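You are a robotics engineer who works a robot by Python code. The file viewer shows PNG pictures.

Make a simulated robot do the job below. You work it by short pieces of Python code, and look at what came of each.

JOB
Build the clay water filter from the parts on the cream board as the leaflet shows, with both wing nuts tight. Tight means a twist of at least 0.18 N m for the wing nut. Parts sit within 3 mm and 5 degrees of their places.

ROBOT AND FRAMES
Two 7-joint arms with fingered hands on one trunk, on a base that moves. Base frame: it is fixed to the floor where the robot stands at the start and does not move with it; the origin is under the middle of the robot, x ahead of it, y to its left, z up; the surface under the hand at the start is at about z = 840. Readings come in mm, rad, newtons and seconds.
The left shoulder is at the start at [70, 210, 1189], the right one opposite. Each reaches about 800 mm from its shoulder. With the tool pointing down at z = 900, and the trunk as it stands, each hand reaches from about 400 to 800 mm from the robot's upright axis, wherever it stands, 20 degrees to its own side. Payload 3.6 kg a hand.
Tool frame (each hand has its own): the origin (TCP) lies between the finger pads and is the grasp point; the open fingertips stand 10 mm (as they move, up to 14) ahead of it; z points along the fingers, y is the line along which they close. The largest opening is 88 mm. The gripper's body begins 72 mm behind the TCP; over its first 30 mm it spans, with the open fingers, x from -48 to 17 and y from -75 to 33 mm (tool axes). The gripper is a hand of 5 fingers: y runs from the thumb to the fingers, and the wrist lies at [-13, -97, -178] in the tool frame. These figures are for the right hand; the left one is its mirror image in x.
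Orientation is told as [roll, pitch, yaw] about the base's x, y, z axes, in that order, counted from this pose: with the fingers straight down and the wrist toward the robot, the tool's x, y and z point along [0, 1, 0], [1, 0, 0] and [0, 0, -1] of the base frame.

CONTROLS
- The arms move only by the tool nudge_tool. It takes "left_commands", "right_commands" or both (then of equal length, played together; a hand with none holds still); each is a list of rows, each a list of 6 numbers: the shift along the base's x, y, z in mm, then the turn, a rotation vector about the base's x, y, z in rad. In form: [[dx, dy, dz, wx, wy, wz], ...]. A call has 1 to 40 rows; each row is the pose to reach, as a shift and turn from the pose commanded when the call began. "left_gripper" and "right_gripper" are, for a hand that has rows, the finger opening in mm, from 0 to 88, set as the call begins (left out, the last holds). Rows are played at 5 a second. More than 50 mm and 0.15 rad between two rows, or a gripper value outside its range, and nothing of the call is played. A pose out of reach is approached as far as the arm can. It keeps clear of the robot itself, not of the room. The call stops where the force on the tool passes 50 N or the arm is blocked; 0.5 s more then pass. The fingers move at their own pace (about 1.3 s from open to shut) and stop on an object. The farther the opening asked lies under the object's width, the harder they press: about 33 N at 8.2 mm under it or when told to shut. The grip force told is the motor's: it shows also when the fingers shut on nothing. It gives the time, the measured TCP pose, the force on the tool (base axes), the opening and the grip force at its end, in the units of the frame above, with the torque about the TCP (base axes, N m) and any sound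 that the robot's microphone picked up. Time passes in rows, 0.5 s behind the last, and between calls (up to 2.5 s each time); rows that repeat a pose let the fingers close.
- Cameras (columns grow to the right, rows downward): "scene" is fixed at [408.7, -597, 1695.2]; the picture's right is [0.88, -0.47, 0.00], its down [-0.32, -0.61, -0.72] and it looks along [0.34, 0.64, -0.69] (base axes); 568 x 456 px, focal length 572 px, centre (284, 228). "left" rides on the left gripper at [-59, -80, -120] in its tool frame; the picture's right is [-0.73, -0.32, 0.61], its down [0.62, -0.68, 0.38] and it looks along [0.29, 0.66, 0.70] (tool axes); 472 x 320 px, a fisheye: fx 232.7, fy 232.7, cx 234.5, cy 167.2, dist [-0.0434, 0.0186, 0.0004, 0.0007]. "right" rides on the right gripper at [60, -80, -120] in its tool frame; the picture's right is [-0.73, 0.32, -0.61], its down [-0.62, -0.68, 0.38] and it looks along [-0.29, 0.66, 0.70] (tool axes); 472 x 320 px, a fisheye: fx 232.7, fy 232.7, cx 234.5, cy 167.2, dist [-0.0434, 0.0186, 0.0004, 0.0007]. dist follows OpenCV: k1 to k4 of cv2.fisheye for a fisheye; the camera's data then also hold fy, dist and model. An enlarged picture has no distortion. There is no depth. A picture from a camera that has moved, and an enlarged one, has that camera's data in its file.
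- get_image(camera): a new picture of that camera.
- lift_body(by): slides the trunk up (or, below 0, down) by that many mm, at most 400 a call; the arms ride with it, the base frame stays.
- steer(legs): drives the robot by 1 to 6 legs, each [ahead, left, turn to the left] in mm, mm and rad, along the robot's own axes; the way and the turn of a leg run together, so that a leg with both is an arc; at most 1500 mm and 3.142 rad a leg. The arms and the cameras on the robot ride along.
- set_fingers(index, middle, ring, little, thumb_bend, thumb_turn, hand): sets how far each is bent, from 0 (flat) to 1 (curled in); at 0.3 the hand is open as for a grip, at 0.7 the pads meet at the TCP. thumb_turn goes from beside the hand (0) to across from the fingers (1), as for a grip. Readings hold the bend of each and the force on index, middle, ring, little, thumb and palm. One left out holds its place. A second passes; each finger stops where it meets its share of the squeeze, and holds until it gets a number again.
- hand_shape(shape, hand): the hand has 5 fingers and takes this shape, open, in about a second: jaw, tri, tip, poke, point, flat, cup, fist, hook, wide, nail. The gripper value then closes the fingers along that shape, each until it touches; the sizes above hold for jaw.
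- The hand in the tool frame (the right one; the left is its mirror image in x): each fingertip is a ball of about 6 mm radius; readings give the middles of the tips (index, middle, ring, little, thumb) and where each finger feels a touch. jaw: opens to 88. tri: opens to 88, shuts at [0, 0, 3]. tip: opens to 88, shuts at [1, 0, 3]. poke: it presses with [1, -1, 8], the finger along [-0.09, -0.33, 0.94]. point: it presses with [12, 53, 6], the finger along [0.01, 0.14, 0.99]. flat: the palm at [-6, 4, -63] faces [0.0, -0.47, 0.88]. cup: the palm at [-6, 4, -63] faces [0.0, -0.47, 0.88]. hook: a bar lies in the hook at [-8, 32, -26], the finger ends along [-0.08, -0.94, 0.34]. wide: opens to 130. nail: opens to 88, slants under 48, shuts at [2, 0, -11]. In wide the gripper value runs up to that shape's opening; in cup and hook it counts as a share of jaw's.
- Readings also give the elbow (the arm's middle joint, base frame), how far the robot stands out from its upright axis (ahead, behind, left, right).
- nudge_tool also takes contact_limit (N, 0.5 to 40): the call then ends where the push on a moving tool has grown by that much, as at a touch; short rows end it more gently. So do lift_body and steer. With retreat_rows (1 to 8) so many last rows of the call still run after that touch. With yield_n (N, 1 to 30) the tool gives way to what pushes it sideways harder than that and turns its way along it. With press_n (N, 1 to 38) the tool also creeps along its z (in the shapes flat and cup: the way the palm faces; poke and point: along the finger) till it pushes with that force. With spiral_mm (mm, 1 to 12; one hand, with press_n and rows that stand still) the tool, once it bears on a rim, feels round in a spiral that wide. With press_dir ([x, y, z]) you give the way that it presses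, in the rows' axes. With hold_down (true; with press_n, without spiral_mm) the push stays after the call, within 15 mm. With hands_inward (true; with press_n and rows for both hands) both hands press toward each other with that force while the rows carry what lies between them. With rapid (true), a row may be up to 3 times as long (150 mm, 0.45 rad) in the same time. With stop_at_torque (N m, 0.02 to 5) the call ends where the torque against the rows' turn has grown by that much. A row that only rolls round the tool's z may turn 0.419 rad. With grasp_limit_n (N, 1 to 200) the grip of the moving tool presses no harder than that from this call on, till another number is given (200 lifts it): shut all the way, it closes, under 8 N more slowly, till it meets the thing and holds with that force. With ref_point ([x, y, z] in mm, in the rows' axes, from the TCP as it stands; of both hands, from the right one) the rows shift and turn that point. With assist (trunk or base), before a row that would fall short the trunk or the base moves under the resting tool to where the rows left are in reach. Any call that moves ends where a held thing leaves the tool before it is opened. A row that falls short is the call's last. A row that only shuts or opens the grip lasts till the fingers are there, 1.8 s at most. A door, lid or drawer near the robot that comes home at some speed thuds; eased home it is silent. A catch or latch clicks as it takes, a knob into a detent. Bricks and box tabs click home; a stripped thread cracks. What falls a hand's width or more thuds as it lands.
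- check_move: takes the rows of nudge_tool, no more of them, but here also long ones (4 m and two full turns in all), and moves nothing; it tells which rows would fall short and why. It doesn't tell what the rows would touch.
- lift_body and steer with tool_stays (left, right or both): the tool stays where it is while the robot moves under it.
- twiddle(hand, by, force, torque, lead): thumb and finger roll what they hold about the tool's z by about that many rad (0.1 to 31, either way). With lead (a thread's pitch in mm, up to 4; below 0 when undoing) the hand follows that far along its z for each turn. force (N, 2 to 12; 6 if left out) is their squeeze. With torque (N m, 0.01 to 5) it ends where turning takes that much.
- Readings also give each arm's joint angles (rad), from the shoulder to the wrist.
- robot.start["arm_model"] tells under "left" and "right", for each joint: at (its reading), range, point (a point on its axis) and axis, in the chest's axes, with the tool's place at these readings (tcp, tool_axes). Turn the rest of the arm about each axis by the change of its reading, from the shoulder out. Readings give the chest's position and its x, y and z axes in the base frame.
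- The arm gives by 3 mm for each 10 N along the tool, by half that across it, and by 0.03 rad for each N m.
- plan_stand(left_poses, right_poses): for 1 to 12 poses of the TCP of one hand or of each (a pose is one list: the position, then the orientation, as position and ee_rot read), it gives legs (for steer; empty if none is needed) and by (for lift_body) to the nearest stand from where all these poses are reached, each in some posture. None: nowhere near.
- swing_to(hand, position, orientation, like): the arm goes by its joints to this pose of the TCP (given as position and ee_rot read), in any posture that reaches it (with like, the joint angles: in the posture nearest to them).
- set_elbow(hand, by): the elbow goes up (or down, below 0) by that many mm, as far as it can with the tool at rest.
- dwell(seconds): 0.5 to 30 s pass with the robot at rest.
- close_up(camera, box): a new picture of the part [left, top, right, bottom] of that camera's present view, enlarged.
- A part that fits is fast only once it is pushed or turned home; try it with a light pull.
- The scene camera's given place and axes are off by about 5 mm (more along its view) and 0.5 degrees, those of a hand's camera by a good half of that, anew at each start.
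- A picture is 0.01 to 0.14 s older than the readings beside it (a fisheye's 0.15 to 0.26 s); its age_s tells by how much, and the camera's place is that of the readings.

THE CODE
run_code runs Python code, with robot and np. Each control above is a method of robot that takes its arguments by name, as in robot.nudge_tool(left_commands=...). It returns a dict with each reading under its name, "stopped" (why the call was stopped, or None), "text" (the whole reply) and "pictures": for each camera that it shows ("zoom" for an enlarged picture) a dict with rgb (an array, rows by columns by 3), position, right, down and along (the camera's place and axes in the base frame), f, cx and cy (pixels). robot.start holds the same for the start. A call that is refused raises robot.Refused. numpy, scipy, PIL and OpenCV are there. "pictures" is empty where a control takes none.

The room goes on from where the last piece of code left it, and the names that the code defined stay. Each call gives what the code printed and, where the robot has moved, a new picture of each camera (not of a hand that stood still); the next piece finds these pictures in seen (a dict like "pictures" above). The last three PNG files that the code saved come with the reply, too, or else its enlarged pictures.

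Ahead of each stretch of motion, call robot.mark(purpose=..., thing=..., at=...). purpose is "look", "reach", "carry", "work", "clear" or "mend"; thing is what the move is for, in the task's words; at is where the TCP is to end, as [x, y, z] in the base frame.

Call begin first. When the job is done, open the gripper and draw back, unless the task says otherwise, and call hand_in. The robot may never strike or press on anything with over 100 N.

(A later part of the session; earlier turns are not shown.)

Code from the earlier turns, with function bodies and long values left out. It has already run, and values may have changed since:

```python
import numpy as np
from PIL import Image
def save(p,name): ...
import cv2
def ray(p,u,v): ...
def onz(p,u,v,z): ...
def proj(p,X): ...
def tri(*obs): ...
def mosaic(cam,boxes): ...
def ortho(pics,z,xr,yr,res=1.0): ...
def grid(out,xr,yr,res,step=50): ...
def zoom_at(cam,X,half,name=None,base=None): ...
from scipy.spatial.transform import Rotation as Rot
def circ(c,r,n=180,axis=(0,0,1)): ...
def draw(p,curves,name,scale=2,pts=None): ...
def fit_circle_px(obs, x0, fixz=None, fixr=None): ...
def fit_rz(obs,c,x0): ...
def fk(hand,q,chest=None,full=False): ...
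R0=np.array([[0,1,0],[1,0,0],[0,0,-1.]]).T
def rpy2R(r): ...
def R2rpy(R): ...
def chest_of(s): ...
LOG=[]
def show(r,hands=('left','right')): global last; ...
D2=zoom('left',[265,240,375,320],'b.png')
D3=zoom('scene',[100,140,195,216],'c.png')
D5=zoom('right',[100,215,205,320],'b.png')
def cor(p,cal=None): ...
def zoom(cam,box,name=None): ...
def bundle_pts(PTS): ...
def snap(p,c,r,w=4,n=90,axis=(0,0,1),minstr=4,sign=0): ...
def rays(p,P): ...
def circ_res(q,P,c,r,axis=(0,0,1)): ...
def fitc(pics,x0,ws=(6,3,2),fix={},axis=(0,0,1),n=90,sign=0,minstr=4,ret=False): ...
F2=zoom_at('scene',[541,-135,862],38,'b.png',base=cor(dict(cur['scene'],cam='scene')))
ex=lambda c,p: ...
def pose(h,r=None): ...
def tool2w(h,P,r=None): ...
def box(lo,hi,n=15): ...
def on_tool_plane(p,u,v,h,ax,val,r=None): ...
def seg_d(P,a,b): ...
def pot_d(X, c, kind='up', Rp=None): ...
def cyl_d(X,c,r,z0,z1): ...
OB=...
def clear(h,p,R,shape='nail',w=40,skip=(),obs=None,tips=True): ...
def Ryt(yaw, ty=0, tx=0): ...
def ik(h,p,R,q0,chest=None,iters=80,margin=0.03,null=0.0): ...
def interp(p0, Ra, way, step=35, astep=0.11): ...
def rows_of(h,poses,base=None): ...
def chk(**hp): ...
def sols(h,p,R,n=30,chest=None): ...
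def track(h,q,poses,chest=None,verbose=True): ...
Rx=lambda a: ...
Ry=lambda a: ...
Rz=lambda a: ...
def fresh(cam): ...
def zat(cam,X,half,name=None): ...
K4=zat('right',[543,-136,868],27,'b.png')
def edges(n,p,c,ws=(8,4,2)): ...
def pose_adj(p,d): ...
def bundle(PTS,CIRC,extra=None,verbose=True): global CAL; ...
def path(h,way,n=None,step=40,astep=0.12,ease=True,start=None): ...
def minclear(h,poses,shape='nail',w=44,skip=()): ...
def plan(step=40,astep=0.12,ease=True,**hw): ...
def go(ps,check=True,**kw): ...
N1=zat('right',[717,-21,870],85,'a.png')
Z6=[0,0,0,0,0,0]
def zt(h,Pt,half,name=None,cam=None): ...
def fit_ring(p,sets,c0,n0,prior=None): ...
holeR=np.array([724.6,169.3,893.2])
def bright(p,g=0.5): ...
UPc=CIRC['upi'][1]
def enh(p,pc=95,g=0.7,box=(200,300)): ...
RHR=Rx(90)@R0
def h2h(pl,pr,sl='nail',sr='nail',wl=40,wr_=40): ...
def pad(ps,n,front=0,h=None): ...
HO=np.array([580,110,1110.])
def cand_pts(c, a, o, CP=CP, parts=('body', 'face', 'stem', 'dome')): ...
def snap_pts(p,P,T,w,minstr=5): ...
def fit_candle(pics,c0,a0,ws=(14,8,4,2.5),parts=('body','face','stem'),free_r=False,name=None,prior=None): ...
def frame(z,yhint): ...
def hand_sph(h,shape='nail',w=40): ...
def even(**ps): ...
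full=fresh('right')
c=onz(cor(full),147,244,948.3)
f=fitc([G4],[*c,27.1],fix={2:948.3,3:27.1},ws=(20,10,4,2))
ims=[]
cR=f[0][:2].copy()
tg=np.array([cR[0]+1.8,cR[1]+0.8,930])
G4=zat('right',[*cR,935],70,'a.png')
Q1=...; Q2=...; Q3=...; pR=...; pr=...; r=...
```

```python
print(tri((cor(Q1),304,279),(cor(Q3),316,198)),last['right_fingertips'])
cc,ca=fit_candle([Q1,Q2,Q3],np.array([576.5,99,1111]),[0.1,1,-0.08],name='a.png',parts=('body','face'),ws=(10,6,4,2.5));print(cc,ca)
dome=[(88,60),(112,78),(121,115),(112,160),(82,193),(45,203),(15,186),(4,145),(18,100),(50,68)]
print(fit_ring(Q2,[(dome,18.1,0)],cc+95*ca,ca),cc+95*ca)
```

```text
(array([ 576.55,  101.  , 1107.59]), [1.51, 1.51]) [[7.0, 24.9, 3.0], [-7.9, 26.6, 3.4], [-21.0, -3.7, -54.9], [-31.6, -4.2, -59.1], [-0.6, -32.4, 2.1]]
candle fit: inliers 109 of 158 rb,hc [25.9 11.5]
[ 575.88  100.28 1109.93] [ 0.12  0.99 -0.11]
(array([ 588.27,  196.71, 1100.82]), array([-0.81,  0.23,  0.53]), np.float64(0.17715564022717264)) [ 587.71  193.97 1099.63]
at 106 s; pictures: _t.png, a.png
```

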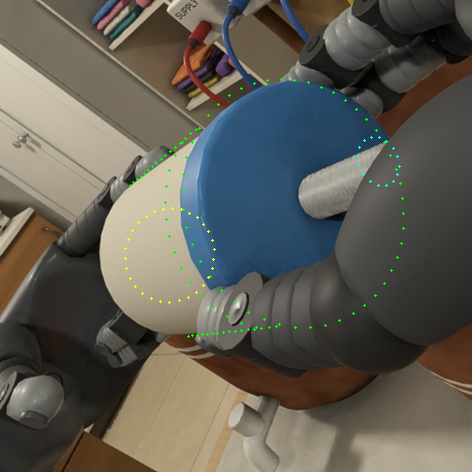

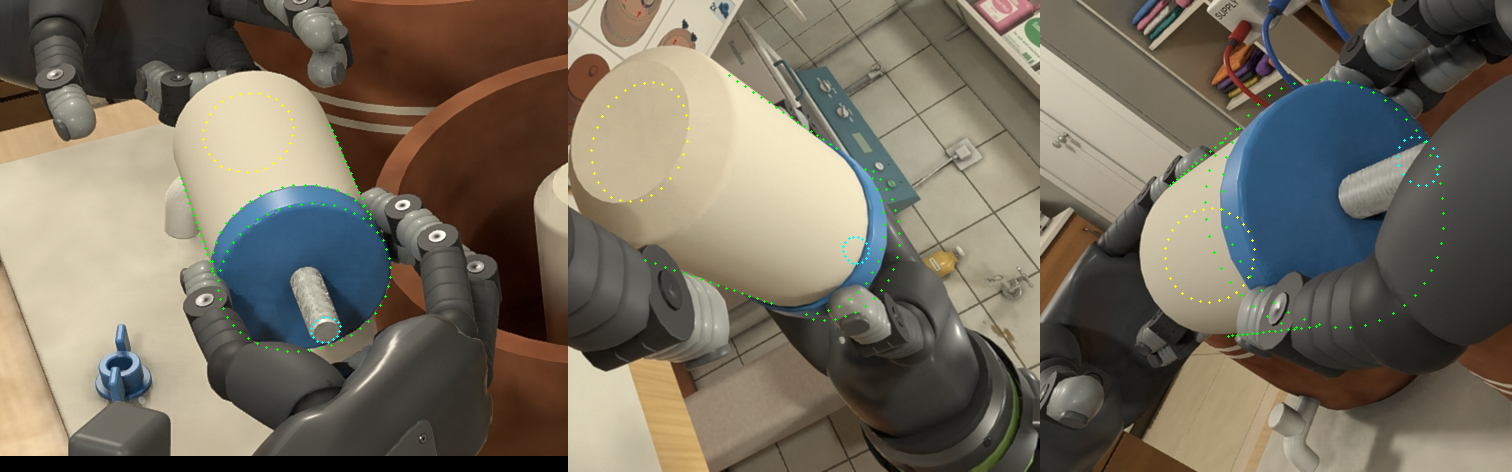

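```python
ca=np.array([0.12,0.988,-0.09]);ca/=np.linalg.norm(ca); dome=np.array([588.2,195.5,1100.5])
Rl=frame(-ca,[1,0,0]); pl_=dome-Rl@[0.7,-2.8,-20]
robot.mark(purpose='reach',thing='filter candle',at=[float(v) for v in pl_])
r=go({'left':path('left',[(pl_+ca*38,Rl),(pl_,Rl)],step=13,astep=0.07)},contact_limit=5)
r=robot.nudge_tool(left_commands=[Z6],left_gripper=0,grasp_limit_n=28); show(r); print(r['left_fingertips'])
Q2=zt('left',[0,0,40],70,'a.png')
```

```text
t 109.7 stopped: None
left pos [589.9, 173.4, 1100.8] rot [-1.666, -0.007, -0.119] F [-0.7, -0.1, 0.3] M [0.0, 0.0, 0.0] w 73.9 gf 0.0
   q [0.71, 0.92, -0.981, 2.161, 0.829, -0.063, 1.88] ff [0.0, 0.0, 0.0, 0.0, 0.1, 0.0]
TEXT: left joints allow a turn about the tool's z of: [1.92, -2.443]
t 111.7 stopped: None
left pos [589.9, 173.3, 1100.7] rot [-1.663, -0.006, -0.119] F [-0.4, 0.3, 0.4] M [-0.03, 0.04, 0.02] w 47.4 gf 15.0
   q [0.71, 0.918, -0.979, 2.161, 0.829, -0.065, 1.88] ff [1.1, 0.1, 0.0, 0.1, 1.0, 0.1]
right pos [579.8, 109.7, 1110.5] rot [1.569, -0.003, 0.0] F [-0.9, -0.6, -2.3] M [-0.01, -0.04, 0.03] w 38.4 gf 23.7
   q [0.452, 0.951, -0.632, 2.307, 0.871, -0.3, 1.775] ff [11.6, 13.6, 0.0, 0.1, 23.3, 0.0]
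TEXT: left joints allow a turn about the tool's z of: [1.92, -2.443]
[[-6.8, 24.1, 2.5], [6.5, 23.8, 2.7], [20.9, -4.4, -47.3], [29.9, -6.8, -52.3], [0.2, -36.8, 2.1]]
at 112 s; pictures: scene, left, a.png
```

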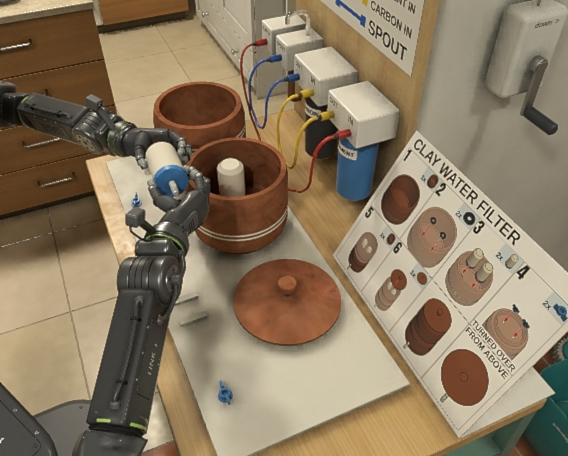

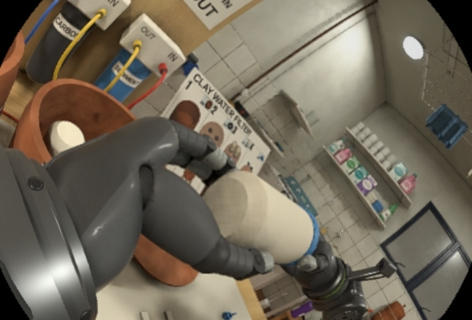

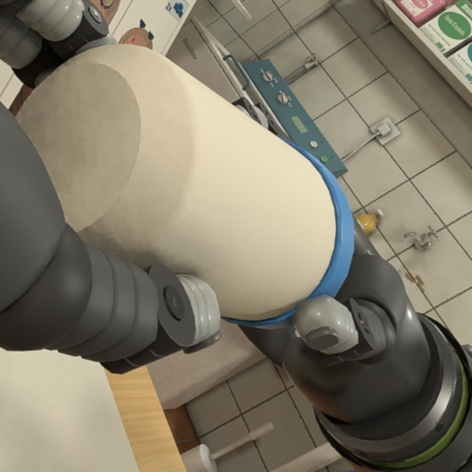

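```python
r=robot.dwell(seconds=0.6); show(r); print(r['left_fingertips'])
if r['left_finger forces'][4]>18:
    robot.mark(purpose='clear',thing='filter candle',at=[580,30,1109])
    r=robot.nudge_tool(right_commands=[Z6],right_gripper=74); show(r); print(r['left_fingertips'])
```

```text
t 112.3 stopped: None
left pos [589.5, 173.2, 1100.7] rot [-1.666, -0.006, -0.119] F [-0.2, 0.2, -0.7] M [0.0, 0.0, -0.05] w 38.3 gf 27.8
   q [0.712, 0.92, -0.983, 2.161, 0.829, -0.063, 1.88] ff [13.6, 13.7, 0.0, 0.1, 27.6, 0.0]
right pos [580.2, 109.5, 1110.6] rot [1.569, -0.003, -0.002] F [0.1, 0.1, -1.2] M [-0.06, -0.03, -0.04] w 38.4 gf 24.0
   q [0.45, 0.949, -0.63, 2.307, 0.869, -0.302, 1.777] ff [12.0, 14.1, 0.0, 0.0, 22.8, 0.0]
[[-6.8, 24.1, 2.5], [7.1, 22.4, 2.8], [20.4, -4.5, -49.7], [29.1, -6.5, -55.3], [0.1, -33.9, 2.6]]
t 114.1 stopped: None
left pos [590.0, 173.6, 1100.8] rot [-1.666, -0.006, -0.119] F [0.6, 0.3, 0.5] M [0.05, -0.04, 0.01] w 36.7 gf 27.9
   q [0.714, 0.92, -0.983, 2.161, 0.831, -0.063, 1.88] ff [13.1, 14.8, 0.1, 0.0, 27.5, 0.0]
right pos [580.4, 110.0, 1110.1] rot [1.571, -0.003, 0.0] F [0.3, -0.4, -0.1] M [-0.01, 0.01, -0.02] w 75.1 gf 0.0
   q [0.452, 0.948, -0.634, 2.306, 0.871, -0.298, 1.775] ff [0.1, 0.1, 0.0, 0.1, 0.1, 0.0]
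TEXT: right joints allow a turn about the tool's z of: [2.793, -2.269]
[[-6.8, 23.0, 2.7], [7.1, 22.4, 2.8], [21.1, -5.3, -54.3], [32.0, -6.4, -59.6], [0.1, -33.9, 2.6]]
at 114 s; pictures: scene, right, left
```

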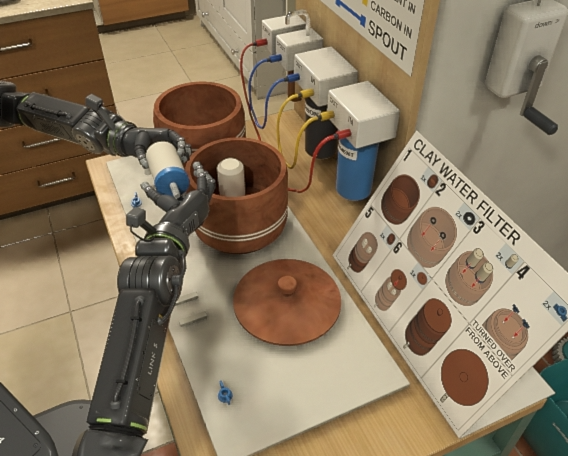

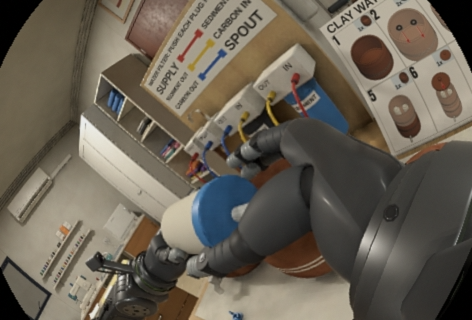

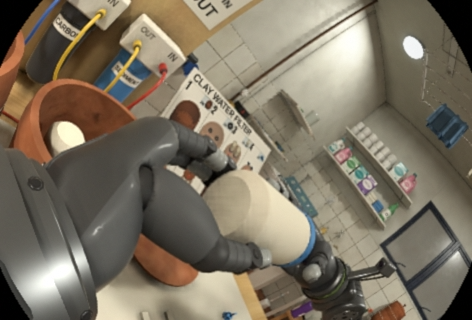

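```python
pR,RR_=pose('right'); p,R=pose('left')
ct=np.array([0.3,-5.3,0]); RI=Ryt(8); hov=holeR-RI@ct; hov[2]=1140
pr=path('right',[(pR+[-7,-65,5],RR_),([560,-20,1080],Rx(50)@R0)],step=32)
pl=path('left',[(p+[3,25,10],R),([660,200,1150],Rx(-45)@Ryt(0)),(hov,RI)],step=36)
pl=pad(pl,len(pl)+2,front=2,h='left'); ps=even(left=pl,right=pr)
print(h2h(ps['left'],ps['right'],'tri','tri',50,74))
tip=np.array([pp+RR_i@[0.3,-5.3,105] for pp,RR_i in pl]); print(OB['upper'](tip).round())
robot.mark(purpose='carry',thing='filter candle',at=[float(v) for v in hov])
r=go(ps)
p,R=pose('left'); c0=p+R@[0.3,-5.3,73]
Q1=zat('scene',c0+[0,0,25],45);Q2=zat('left',c0+[0,0,45],65);Q3=zat('right',c0+[0,0,25],55)
cc,ca=fit_candle([Q1,Q2,Q3],c0,[0,0,1],name='a.png');print(cc,ca.round(3).tolist(),c0)
```

```text
[56, 85, 128, 151, 166, 180, 192, 200, 204, 207, 207, 208, 207, 205, 203, 200, 197, 192, 185]
[148. 148. 144. 138. 130. 121. 111. 100.  88.  76.  64.  54.  47.  44.  44.  46.  50.  53.  54.]
t 119.9 stopped: None
left pos [729.8, 169.7, 1142.0] rot [0.006, -0.003, 0.138] F [0.0, 0.3, -2.3] M [0.01, 0.0, -0.01] w 33.7 gf 28.2
   q [2.108, 0.23, -1.92, 1.428, 1.482, -1.271, 1.347] ff [12.6, 14.8, 0.0, 0.0, 27.8, 0.0]
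right pos [559.0, -18.9, 1079.7] rot [0.88, 0.002, -0.001] F [0.0, -0.1, 0.3] M [0.01, -0.01, 0.03] w 75.1 gf 0.1
   q [0.272, 1.428, -0.23, 2.354, 1.478, -0.665, 1.136] ff [0.0, 0.0, 0.1, 0.0, 0.0, 0.0]
TEXT: left joints allow a turn about the tool's z of: [1.745, -0.698] | right joints allow a turn about the tool's z of: [2.269, -0.175]
candle fit: inliers 107 of 166 rb,hc [25.9 11.5]
[ 723.36  167.13 1070.28] [0.004, -0.031, 1.0] [ 724.67  169.73 1068.99]
at 120 s; pictures: scene, right, left, _t.png, a.png
```

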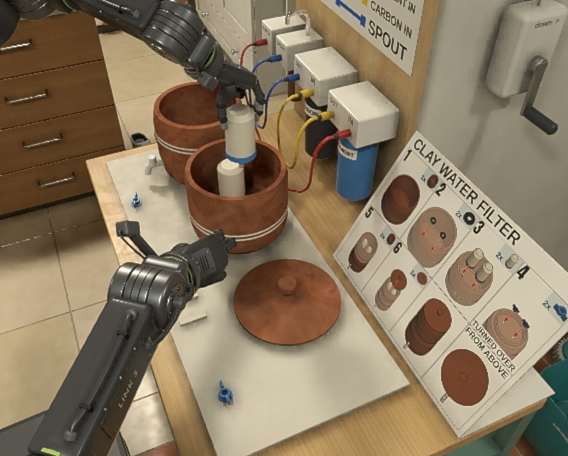

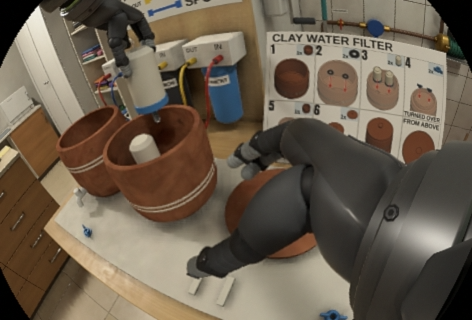

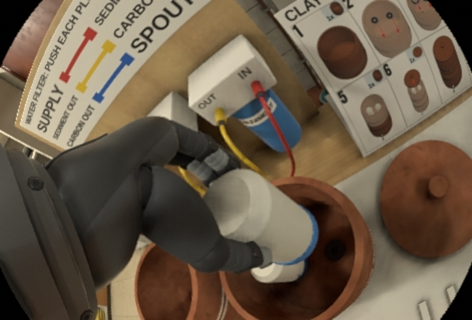

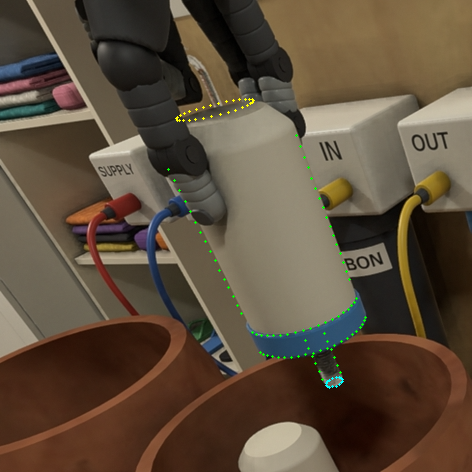

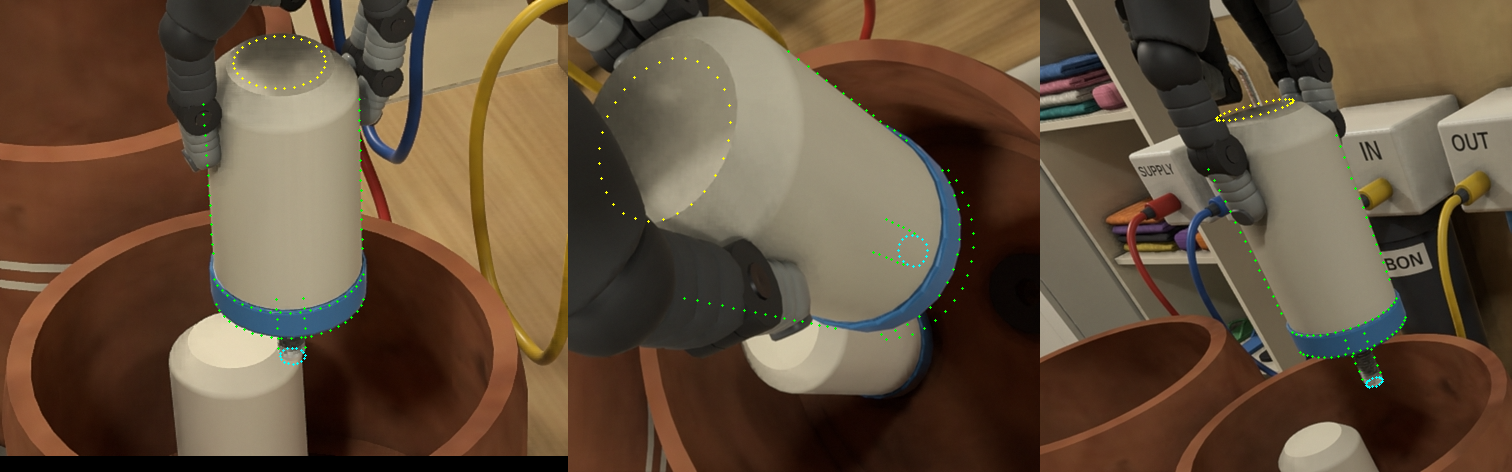

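```python
cc,ca=fit_candle([Q1,Q2,Q3],cc+[2.5,3,-1],[-0.02,-0.05,1],ws=(6,4,2.5),name='a.png');print(cc,ca.round(3).tolist(),c0,'tip',cc-30*ca)
W1=zat('left',[724,169,895],25)
f=fitc([W1],[*holeR[:2],895.3,17.2],fix={2:895.3,3:17.2},ws=(16,8,4,2),n=60,minstr=2);print(f)
draw(cor(enh(W1,99,0.6,(100,400))),[circ(f[0][:3],17.2),circ([*f[0][:2],896.2],6)],'b.png',scale=1)
for cam,hf in (('left',90),('right',65),('scene',60)):
    W2=zat(cam,[727,207,1012],hf); print(cam,fitc([W2],UPc,fix={2:UPc[2],3:UPc[3]},ws=(8,4,2)))
```

```text
candle fit: inliers 100 of 155 rb,hc [25.9 11.5]
[ 726.39  169.78 1069.3 ] [-0.004, -0.051, 0.999] [ 724.67  169.73 1068.99] tip [ 726.51  171.29 1039.34]
(array([724.65, 169.71, 895.3 ,  17.2 ]), [(30, 0.1)])
left (array([ 729.41,  207.45, 1012.74,   86.53]), [(71, 0.24)])
right (array([ 728.29,  206.51, 1012.74,   86.53]), [(87, 0.04)])
scene (array([ 727.3 ,  207.02, 1012.74,   86.53]), [(80, 0.04)])
at 120 s; pictures: _t.png, a.png, b.png
```

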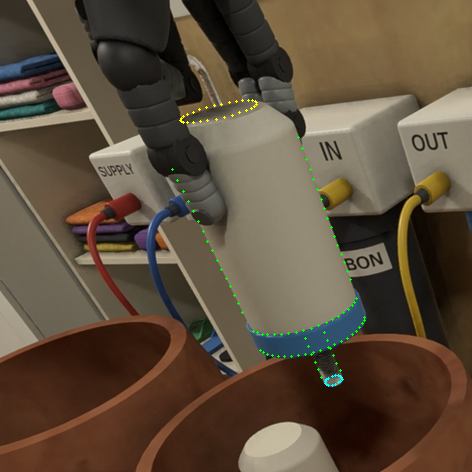

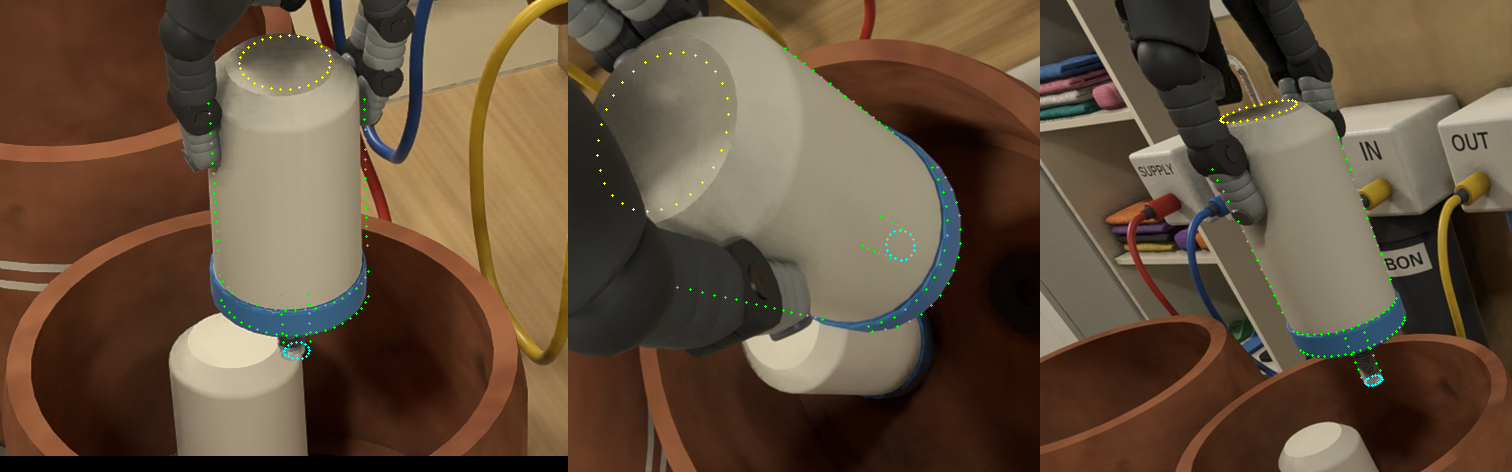

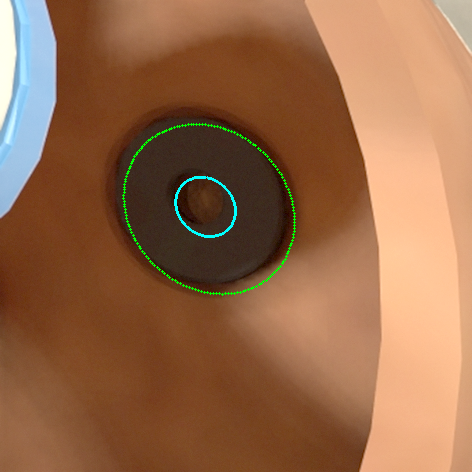

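```python
def tie(cam,hf,ref=None):
    ref=UPc if ref is None else ref
    W2=zat(cam,ref[:3],hf); f=fitc([W2],ref,fix={2:ref[2],3:ref[3]},ws=(8,4,2)); return ref[:3]-f[0][:3]
def shifted(p,d):
    q=dict(p); q['position']=np.array(p['position'])+d; return q
dl=tie('left',90);dr=tie('right',65);print(dl,dr)
cc,ca=fit_candle([Q1,shifted(Q2,dl),shifted(Q3,dr)],cc+[-1.5,0,0],ca,ws=(5,4,2.5),name='a.png');print(cc,ca.round(3).tolist(),'tip',cc-30*ca)
print('bore',onz(cor(shifted(W1,dl)),200,203,896.2),holeR)
```

```text
[-2.16 -0.47  0.  ] [-1.04  0.47  0.  ]
candle fit: inliers 143 of 183 rb,hc [25.9 11.5]
[ 724.14  169.08 1069.6 ] [0.002, -0.045, 0.999] tip [ 724.09  170.43 1039.63]
bore [723.39 169.84 896.2 ] [724.6 169.3 893.2]
at 120 s; pictures: _t.png, a.png
```

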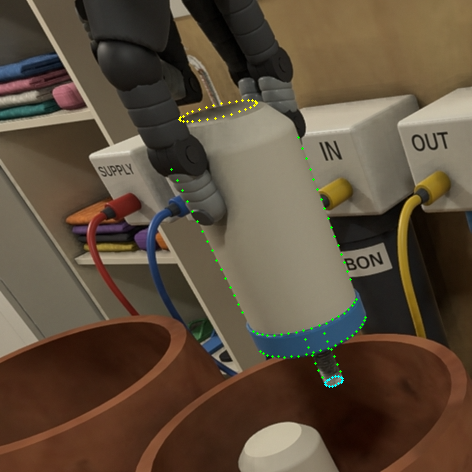

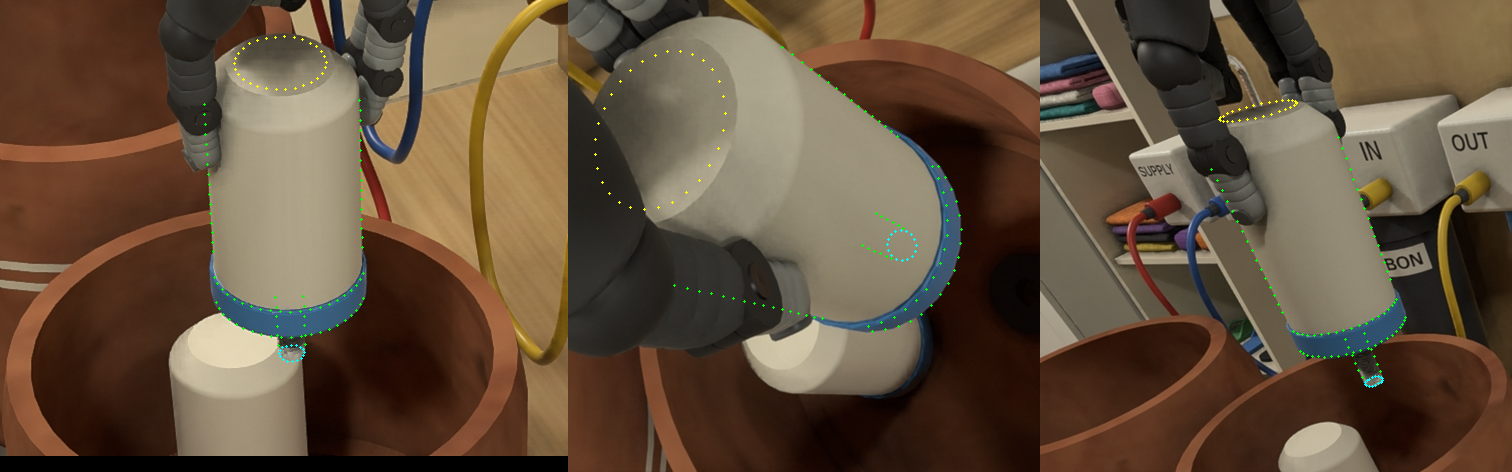

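```python
ctL=R.T@(cc-p-dl); caL=R.T@ca; tipL=ctL-30*caL
def align(a,b):
    a=np.array(a,float)/np.linalg.norm(a);b=np.array(b,float)/np.linalg.norm(b); v=np.cross(a,b); s=np.linalg.norm(v)
    return Rot.from_rotvec(v/(s+1e-12)*np.arctan2(s,a@b)).as_matrix()
R2=align(ca,[0,0,1])@R; tgt=np.array([724.3,169.4,906.])
p2=tgt-R2@tipL-dl
robot.mark(purpose='carry',thing='filter candle',at=[float(v) for v in p2-[0,0,40]])
r=go({'left':path('left',[(p2+[0,0,80],R2),(p2,R2)],step=26)})
p,R=pose('left'); full=fresh('left'); f=fitc([full],UPc,fix={3:UPc[3]},ws=(4,2),n=180); d2=UPc[:3]-f[0][:3]; print(f,d2,'tip',p+R@tipL+d2,'axis',(R@caL).round(3).tolist())
dr=tie('right',65)
c0=p+R@ctL+d2
Q1=zat('scene',c0+[0,0,75],45);Q2=zat('left',c0+[0,0,45],65);Q3=zat('right',c0+[0,0,85],45)
cc,ca=fit_candle([Q1,shifted(Q2,d2),shifted(Q3,dr)],c0,R@caL,ws=(5,4,2.5),name='a.png',parts=('body','face'));print(cc,ca.round(3).tolist(),'tip',cc-30*ca)
```

```text
t 122.0 stopped: None
left pos [729.4, 174.2, 1008.0] rot [-0.043, 0.003, 0.138] F [0.0, 0.4, -1.5] M [0.02, 0.0, 0.0] w 34.3 gf 28.2
   q [1.934, 0.25, -2.075, 1.553, 1.253, -1.063, 1.607] ff [13.9, 13.5, 0.0, 0.1, 27.3, 0.1]
TEXT: left joints allow a turn about the tool's z of: [2.094, -1.047]
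(array([ 728.01,  207.67, 1011.99,   86.53]), [(104, 0.06)]) [-0.77 -0.69  0.74] tip [725.16 169.66 906.44] axis [0.001, 0.004, 1.0]
candle fit: inliers 64 of 73 rb,hc [25.9 11.5]
[724.92 168.49 938.4 ] [0.002, 0.026, 1.0] tip [724.85 167.73 908.41]
at 122 s; pictures: scene, left, _t.png, a.png
```

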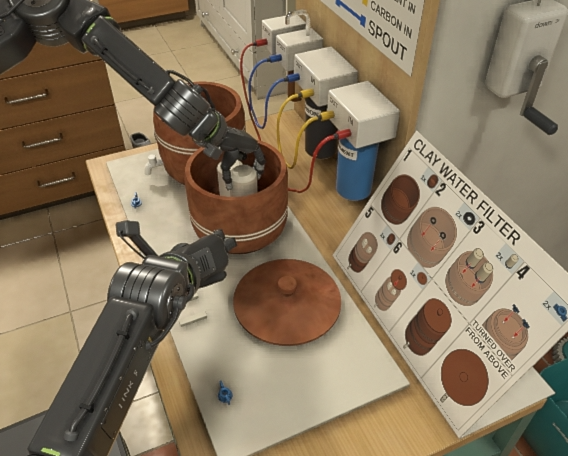

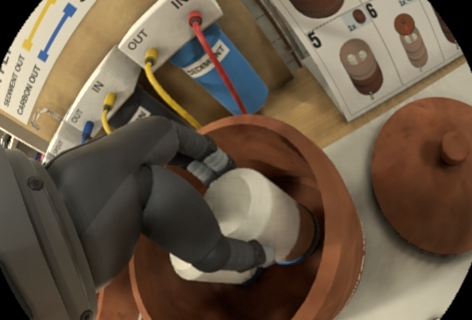

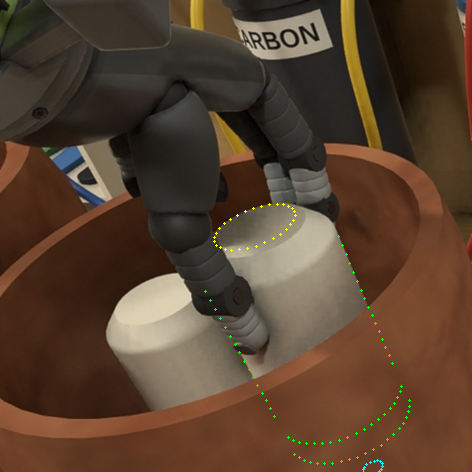

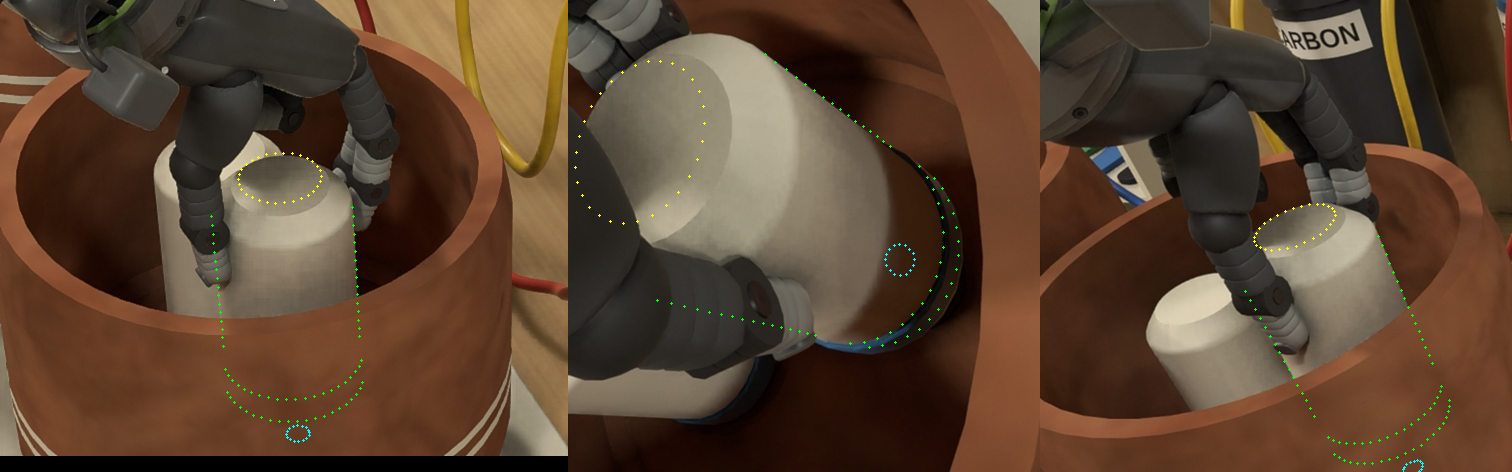

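```python
robot.mark(purpose='work',thing='filter candle',at=[729,174,968])
rows=[[-0.8,-0.1,z,0,0,0] for z in (-3,-6,-8,-10,-12,-14,-16,-18,-21,-25,-29,-33,-36,-38,-40,-42)]
r=robot.nudge_tool(left_commands=rows,contact_limit=3); show(r,['left'])
p,R=pose('left'); print('tip',p+R@tipL)
```

```text
t 124.1 stopped: stopped in row 8 (left hand): the force on the tool changed by as much as was asked; the commanded pose now lies on the row's line, as far along as the tool got
left pos [729.0, 174.1, 994.6] rot [-0.044, 0.006, 0.137] F [-0.9, 0.4, 0.2] M [-0.01, 0.08, 0.0] w 34.4 gf 28.5
   q [1.908, 0.246, -2.08, 1.55, 1.227, -1.054, 1.623] ff [12.9, 13.1, 0.0, 0.0, 27.6, 0.0]
TEXT: left joints allow a turn about the tool's z of: [2.094, -1.047] | stopped in row 8 (left hand): the force on the tool changed by as much as was asked; the commanded pose now lies on the row's line, as far along as the tool got
tip [725.24 170.11 892.31]
at 124 s; pictures: scene, left
```

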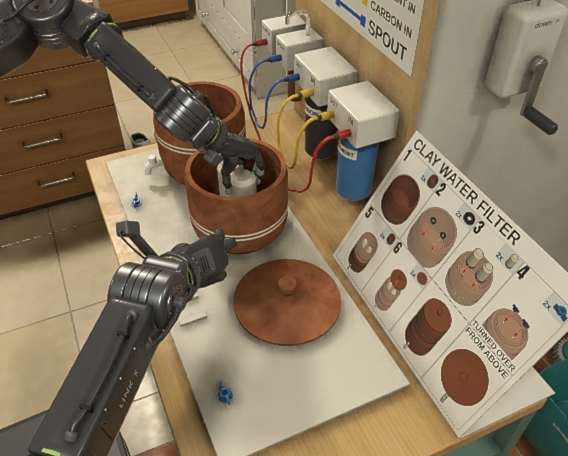

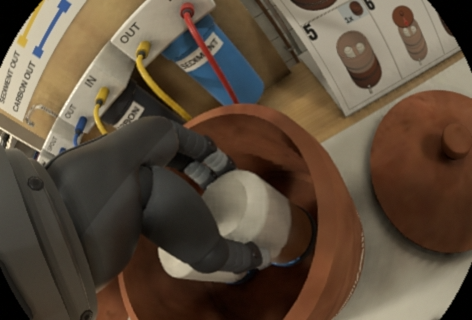

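```python
r=robot.nudge_tool(left_commands=[Z6]*20,press_n=6,press_dir=[0,0,-1],spiral_mm=3); show(r,['left'])
p,R=pose('left'); print('tip',p+R@tipL,r['left_fingertips'])
Q2=zt('left',[0,0,30],70,'a.png')
```

```text
t 132.1 stopped: stopped in row 20 (left hand): it sank and bears again, or is held from two sides; the commanded pose is now the measured one
left pos [728.2, 172.2, 969.3] rot [-0.031, -0.036, 0.135] F [0.2, 0.7, 1.3] M [0.0, 0.07, 0.01] w 33.6 gf 27.3
   q [1.854, 0.234, -2.096, 1.566, 1.107, -1.059, 1.705] ff [13.7, 14.9, 0.0, 0.0, 28.0, 0.0]
TEXT: left joints allow a turn about the tool's z of: [0.873, -1.047] | the left tool went since the first touch: [0.8, -1.8, -25.4] | stopped in row 20 (left hand): it sank and bears again, or is held from two sides; the commanded pose is now the measured one
tip [728.51 170.11 866.89] [[-7.9, 23.9, 2.6], [6.1, 22.4, 2.2], [21.3, -4.8, -55.7], [31.2, -4.9, -59.3], [-1.6, -34.0, 2.7]]
at 132 s; pictures: scene, left, a.png
```

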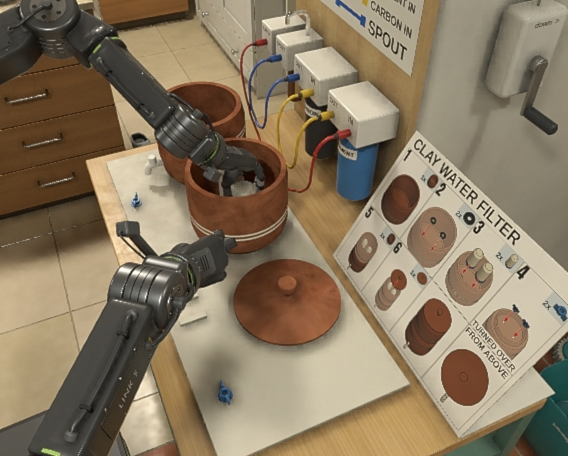

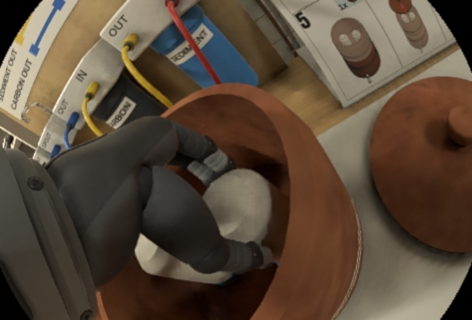

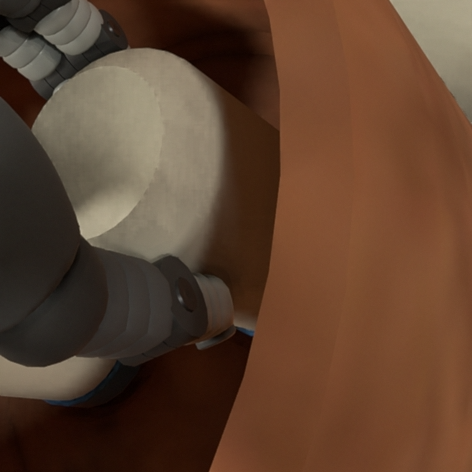

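```python
robot.mark(purpose='clear',thing='filter candle',at=[728,172,969])
r=robot.nudge_tool(left_commands=[Z6],left_gripper=62); show(r,['left'])
V1=zat('scene',[727,207,935],72,'a.png'); V2=zat('right',[727,207,930],68,'b.png')
def prof_from(p,pts,c):
    out=[]
    for u,v in pts:
        o,d=ray(cor(p),u,v); t=((np.array(c)-o[:2])@d[:2])/(d[:2]@d[:2]); X=o+t*d; out.append((round(float(np.hypot(*(X[:2]-c))),1),round(float(X[2]-853.2),1)))
    return out
```

```text
t 133.7 stopped: None
left pos [729.1, 173.3, 967.9] rot [-0.031, -0.039, 0.138] F [-0.3, -0.3, -0.5] M [-0.02, -0.03, 0.02] w 62.9 gf 0.1
   q [1.852, 0.234, -2.098, 1.571, 1.1, -1.059, 1.712] ff [0.0, 0.0, 0.0, 0.1, 0.1, 0.0]
TEXT: left joints allow a turn about the tool's z of: [0.873, -1.047]
at 134 s; pictures: scene, left, a.png, b.png
```

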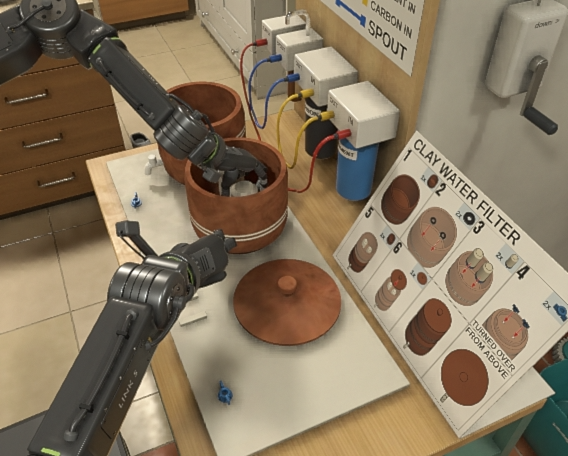

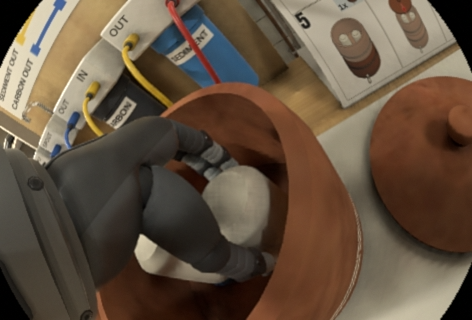

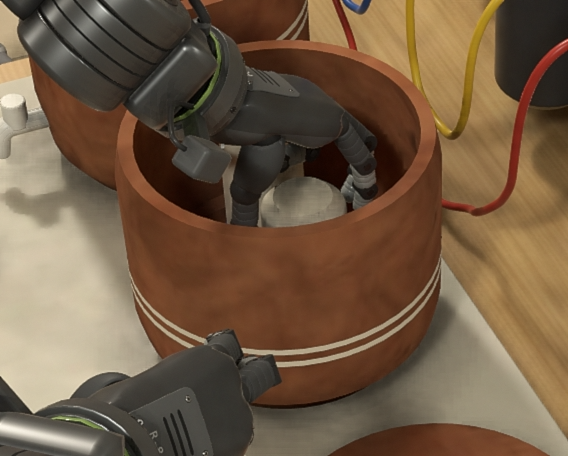

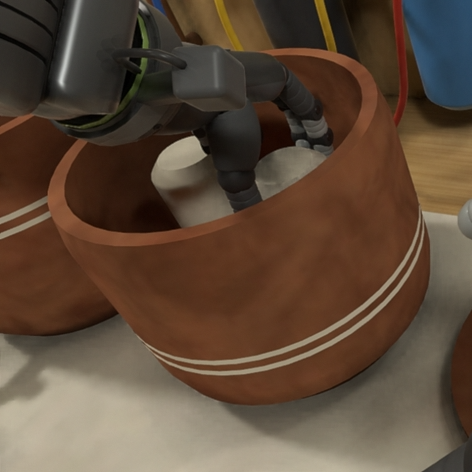

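```python
c=UPc[:2]
sh=np.array([(381,75),(410,160),(490,270),(590,360),(680,404),(720,406),(760,390)])/2
ft=np.array([(376,90),(378,125),(400,190),(470,285),(560,365),(620,402),(660,409)])/2
print('shoulder',fit_rz([(cor(N1),sh),(cor(V2),[(220,400),(260,405),(310,395),(370,365),(410,320)]),(cor(V1),[(270,405),(330,397),(390,371)])],c,[880,90]))
print('foot r',[round(float(np.hypot(*(onz(cor(N1),u,v,853.2)[:2]-c))),1) for u,v in ft])
zs=np.arange(853.2,1014,5.); env=np.full(len(zs),200.)
def sil(p,poly,n=8):
    global env
    poly=np.array(poly,float); P=np.concatenate([np.linspace(poly[i],poly[i+1],n) for i in range(len(poly)-1)])
    o,d=rays(cor(p),P); X=o[None,None]+d[:,None]*((zs[None]-o[2])/d[:,2:3])[...,None]
    return np.hypot(X[...,0]-c[0],X[...,1]-c[1]).min(0)
e1=sil(V1,[(436,135),(441,175),(442,215),(441,260),(438,295),(425,332),(405,358),(390,371),(330,397),(270,405)])
e2=sil(V1,[(117,150),(117,190),(123,235),(128,275),(136,312),(150,342)])
e3=sil(shifted(V2,dr),[(377,88),(395,125),(410,170),(424,215),(431,255),(428,285),(410,320),(370,365),(310,395),(260,405),(220,400),(185,383),(160,362),(140,338),(100,290),(65,243),(50,210)])
for z,a,b,c_ in zip(zs,e1,e2,e3): print(round(z-853.2),round(a,1),round(b,1),round(c_,1))
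```

```text
shoulder (array([871.33,  95.11]), np.float64(4.552015052450914))
foot r [79.4, 79.2, 81.4, 79.3, 76.6, 78.7, 79.7]
0 72.7 93.4 74.4
5 77.4 93.5 78.7
10 82.0 93.9 83.0
15 86.2 94.5 87.1
20 90.4 95.4 90.9
25 94.7 96.5 94.7
30 96.3 97.5 96.4
35 97.5 98.5 97.6
40 98.5 99.5 98.3
45 98.8 99.9 98.9
50 99.1 100.1 99.4
55 99.4 100.4 99.4
60 99.7 100.6 99.4
65 99.7 100.7 99.4
70 99.7 100.6 99.5
75 99.8 100.4 99.5
80 99.8 100.3 99.5
85 99.9 100.2 99.6
90 99.9 100.1 99.6
95 100.0 100.0 99.6
100 99.9 99.9 99.6
105 99.7 99.8 99.6
110 99.6 99.7 99.7
115 99.5 99.6 99.5
120 99.3 99.6 99.3
125 99.0 99.5 99.1
130 98.5 99.2 98.9
135 98.0 98.6 98.4
140 97.5 98.0 97.7
145 97.0 97.4 97.0
150 96.5 96.8 96.4
155 96.1 96.2 95.7
160 96.0 95.8 94.9
at 134 s; pictures: none, as the robot has not moved
```

```python
X1=zat('scene',[556,376,862],38,'a.png'); X2=zat('scene',[544,-139,862],38); X3=zat('right',[556,376,862],20,'b.png'); X4=zat('right',[544,-139,862],24,'c.png')
print('nut1 wing tips',tri((cor(F2),254,149),(cor(K4),294,163),(cor(D5),112,312)),tri((cor(F2),306,283),(cor(K4),210,292),(cor(D5),171,344)))
print('nut2 wing tips',tri((cor(D3),215,314),(cor(D2),277,295)),tri((cor(D3),210,385),(cor(D2),374,299)))
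print('hub',fitc([F2,K4,D5],[544.4,-138.8,866.6,8.5],ws=(3,2),n=40),'bore',fitc([F2,K4,D5],[544.4,-138.8,866.6,5.5],ws=(3,2),n=40),'flange',fitc([F2,K4,D5],[544.4,-138.8,855,12],ws=(3,2),n=40))
```

```text
nut1 wing tips (array([ 544.9 , -119.66,  871.59]), [0.22, 0.54, 0.39]) (array([ 542.23, -158.27,  867.56]), [1.61, 2.3, 0.96])
nut2 wing tips (array([563.26, 394.62, 869.98]), [0.1, 0.1]) (array([549.55, 358.82, 869.2 ]), [0.76, 0.76])
hub (array([ 544.  , -139.17,  866.77,    8.74]), [(30, 0.16), (21, 0.3), (39, 0.22)]) bore (array([ 543.96, -139.02,  866.56,    5.29]), [(40, 0.14), (29, 0.19), (40, 0.15)]) flange (array([ 543.94, -138.92,  855.63,   11.9 ]), [(27, 0.09), (17, 0.24), (39, 0.2)])
at 134 s; pictures: a.png, b.png, c.png
```

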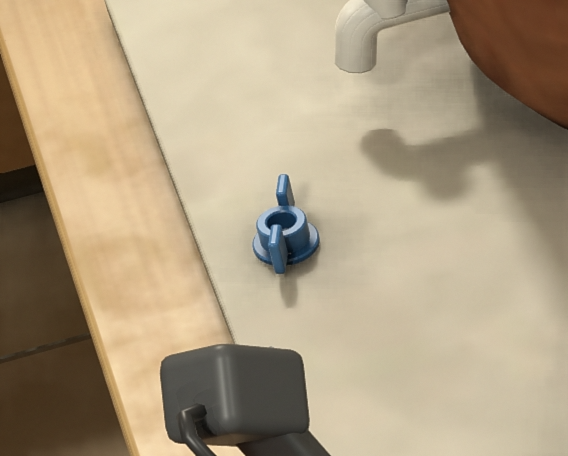

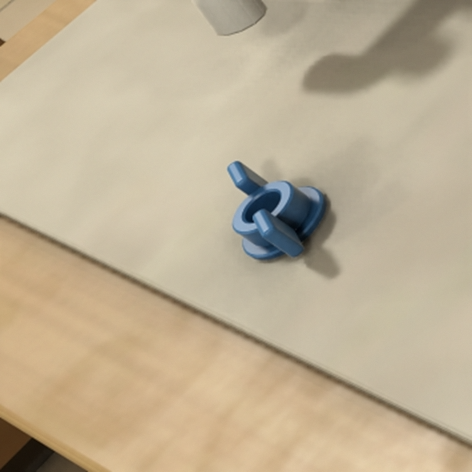

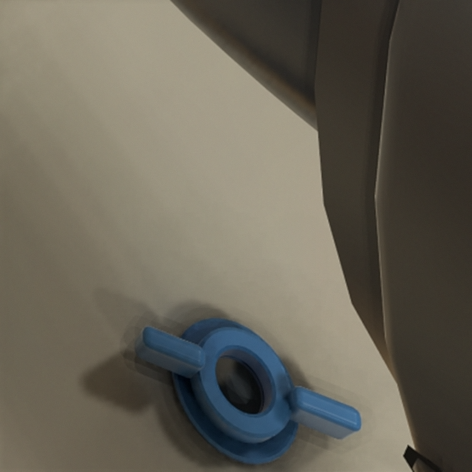

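```python
ZB=853.2
HULL=np.array([(80,0),(95,25),(99,42),(100,58),(100,122),(95.5,160)],float)
def tip_seq(o,Rp,dloc,sched,sub=20):
    # o: foot centre, Rp: pot axes; dloc: tipping direction in pot frame; sched: list of (dtheta,dphi) in deg
    out=[];o=np.array(o,float);Rp=Rp.copy()
    V=np.outer(HULL[:,0],dloc)+np.outer(HULL[:,1],[0,0,1])
    for dth,dph in sched:
        for _ in range(sub):
            W=V@Rp.T+o; zz=W[:,2]-1e-6*np.sign(dth)*np.arange(len(V)); c=W[int(np.argmin(zz))]
            k=Rp@np.cross([0,0,1],dloc)
            dR=Rz(dph/sub)@Rot.from_rotvec(k*np.radians(dth/sub)).as_matrix()
            o=c+dR@(o-c);Rp=dR@Rp
            o[2]+=ZB-(V@Rp.T+o)[:,2].min()
        out.append((o.copy(),Rp.copy()))
    return out
def pot_pts():
    return np.concatenate([circ([0,0,h],r,48) for r,h in [(80,0),(88,13),(95,25),(99,42),(100,58),(100,80),(100,100),(100,122),(98,140),(95.5,160)]])
PP=pot_pts()
def box_d(X,lo,hi):
    q=np.maximum(np.array(lo)-X,X-np.array(hi)); return np.linalg.norm(np.maximum(q,0),axis=1)+np.minimum(q.max(1),0)
OB2={'lower':lambda X:pot_d(X,np.array([739.2,431.1,1022.7]),'low'),'lid':OB['lid'],'tap':lambda X:box_d(X,[595,428,853],[650,447,920]),
     'bars':lambda X:box_d(X,[526,20,850],[583,90,861]),'back':OB['back'],'board':lambda X:X[:,2]-ZB}
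def arm_clear(h,q,chest,obs):
    _,_,pts,_=fk(h,q,chest,True); X=np.linspace(pts[3],pts[5],8); out={}
    for n,f in obs.items():
        d=f(X)-52
        if n=='board': d=np.where(X[:,0]>410,d,999)
        out[n]=round(float(d.min()))
    return out
def sim_tip(az,spin,s0=35,s1=80,chest=None,verbose=True,q0=None):
    d=np.array([np.cos(np.radians(az)),np.sin(np.radians(az)),0])
    ths=np.arange(0,91,5); ph=spin*np.clip((ths-s0)/(s1-s0),0,1)
    seq=[(np.array([*UPc[:2],ZB]),np.eye(3))]+tip_seq([*UPc[:2],ZB],np.eye(3),d,list(zip(np.diff(ths),np.diff(ph))))
    gp=-d*94+[0,0,141]; gR=frame([0,0,-1],-d)
    poses=[(o+Rp@gp,Rp@gR) for o,Rp in seq]
    chest=chest or chest_of(last)
    Q,w=track('left',q0 if q0 is not None else last['left_joint angles'],[(poses[0][0]+[0,0,50],poses[0][1])]+poses,chest)
    if verbose:
        for th,(o,Rp),(p,R),q in list(zip(ths,seq,poses,Q[1:]))[::2]:
            X=PP@Rp.T+o
            print(th,o.round(),p.round(),q,'pot',{n:round(float(f(X).min())) for n,f in OB2.items() if n in('lower','lid','bars')},'hand',min((v[0],k) for k,v in clear('left',p,R,'tri',10,obs=OB2).items()),'arm',min((v,k) for k,v in arm_clear('left',q,chest,OB2).items()))
    print(w)
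    return seq,poses,Q
seq,poses,Q=sim_tip(210,-105)
print(seq[-1][1][:,2])
```

```text
0 [727. 207. 853.] [809. 254. 994.] [ 1.69  0.23 -1.87  1.1   1.14 -1.3   1.52] pot {'lower': 23, 'lid': 34, 'bars': 92} hand (0.2, 'back') arm (80, 'back')
10 [726. 206. 867.] [ 785.  240. 1022.] [ 1.79  0.25 -1.95  1.36  1.02 -1.38  1.75] pot {'lower': 30, 'lid': 34, 'bars': 85} hand (29.4, 'back') arm (128, 'back')
20 [723. 205. 881.] [ 758.  225. 1045.] [ 2.    0.15 -2.19  1.55  1.05 -1.38  2.03] pot {'lower': 36, 'lid': 33, 'bars': 78} hand (63.1, 'back') arm (178, 'back')
30 [718. 202. 893.] [ 727.  207. 1062.] [ 2.19 -0.05 -2.39  1.69  1.12 -1.38  2.31] pot {'lower': 45, 'lid': 32, 'bars': 68} hand (100.4, 'back') arm (227, 'back')
40 [716. 186. 905.] [ 698.  180. 1073.] [ 2.3  -0.16 -2.46  1.9   0.95 -1.38  2.53] pot {'lower': 60, 'lid': 29, 'bars': 57} hand (132.2, 'back') arm (237, 'bars')
50 [709. 162. 914.] [ 662.  167. 1077.] [ 2.36 -0.08 -2.54  2.19  0.43 -1.38  2.71] pot {'lower': 73, 'lid': 29, 'bars': 44} hand (166.1, 'lower') arm (229, 'board')
60 [693. 147. 923.] [ 627.  183. 1075.] [ 0.89  0.82 -1.28  2.34 -0.54 -0.91  1.49] pot {'lower': 71, 'lid': 44, 'bars': 39} hand (150.9, 'lower') arm (159, 'board')
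70 [667. 136. 934.] [ 604.  215. 1070.] [ 0.19  0.71 -0.45  2.19 -1.15  0.14  1.97] pot {'lower': 48, 'lid': 76, 'bars': 39} hand (106.7, 'lower') arm (110, 'lower')
80 [641. 140. 943.] [ 609.  258. 1060.] [ 0.26  0.58 -0.29  1.76 -0.51  0.91  1.52] pot {'lower': 20, 'lid': 87, 'bars': 52} hand (14.4, 'lower') arm (17, 'lower')
90 [636. 156. 953.] [ 600.  292. 1047.] [ 0.22  0.62 -0.33  1.65 -0.21  1.07  1.27] pot {'lower': 7, 'lid': 92, 'bars': 61} hand (-8.5, 'tap') arm (-5, 'tap')
(18.425927684293033, 12)
[-0.26  0.97  0.  ]
at 134 s; pictures: none, as the robot has not moved
```

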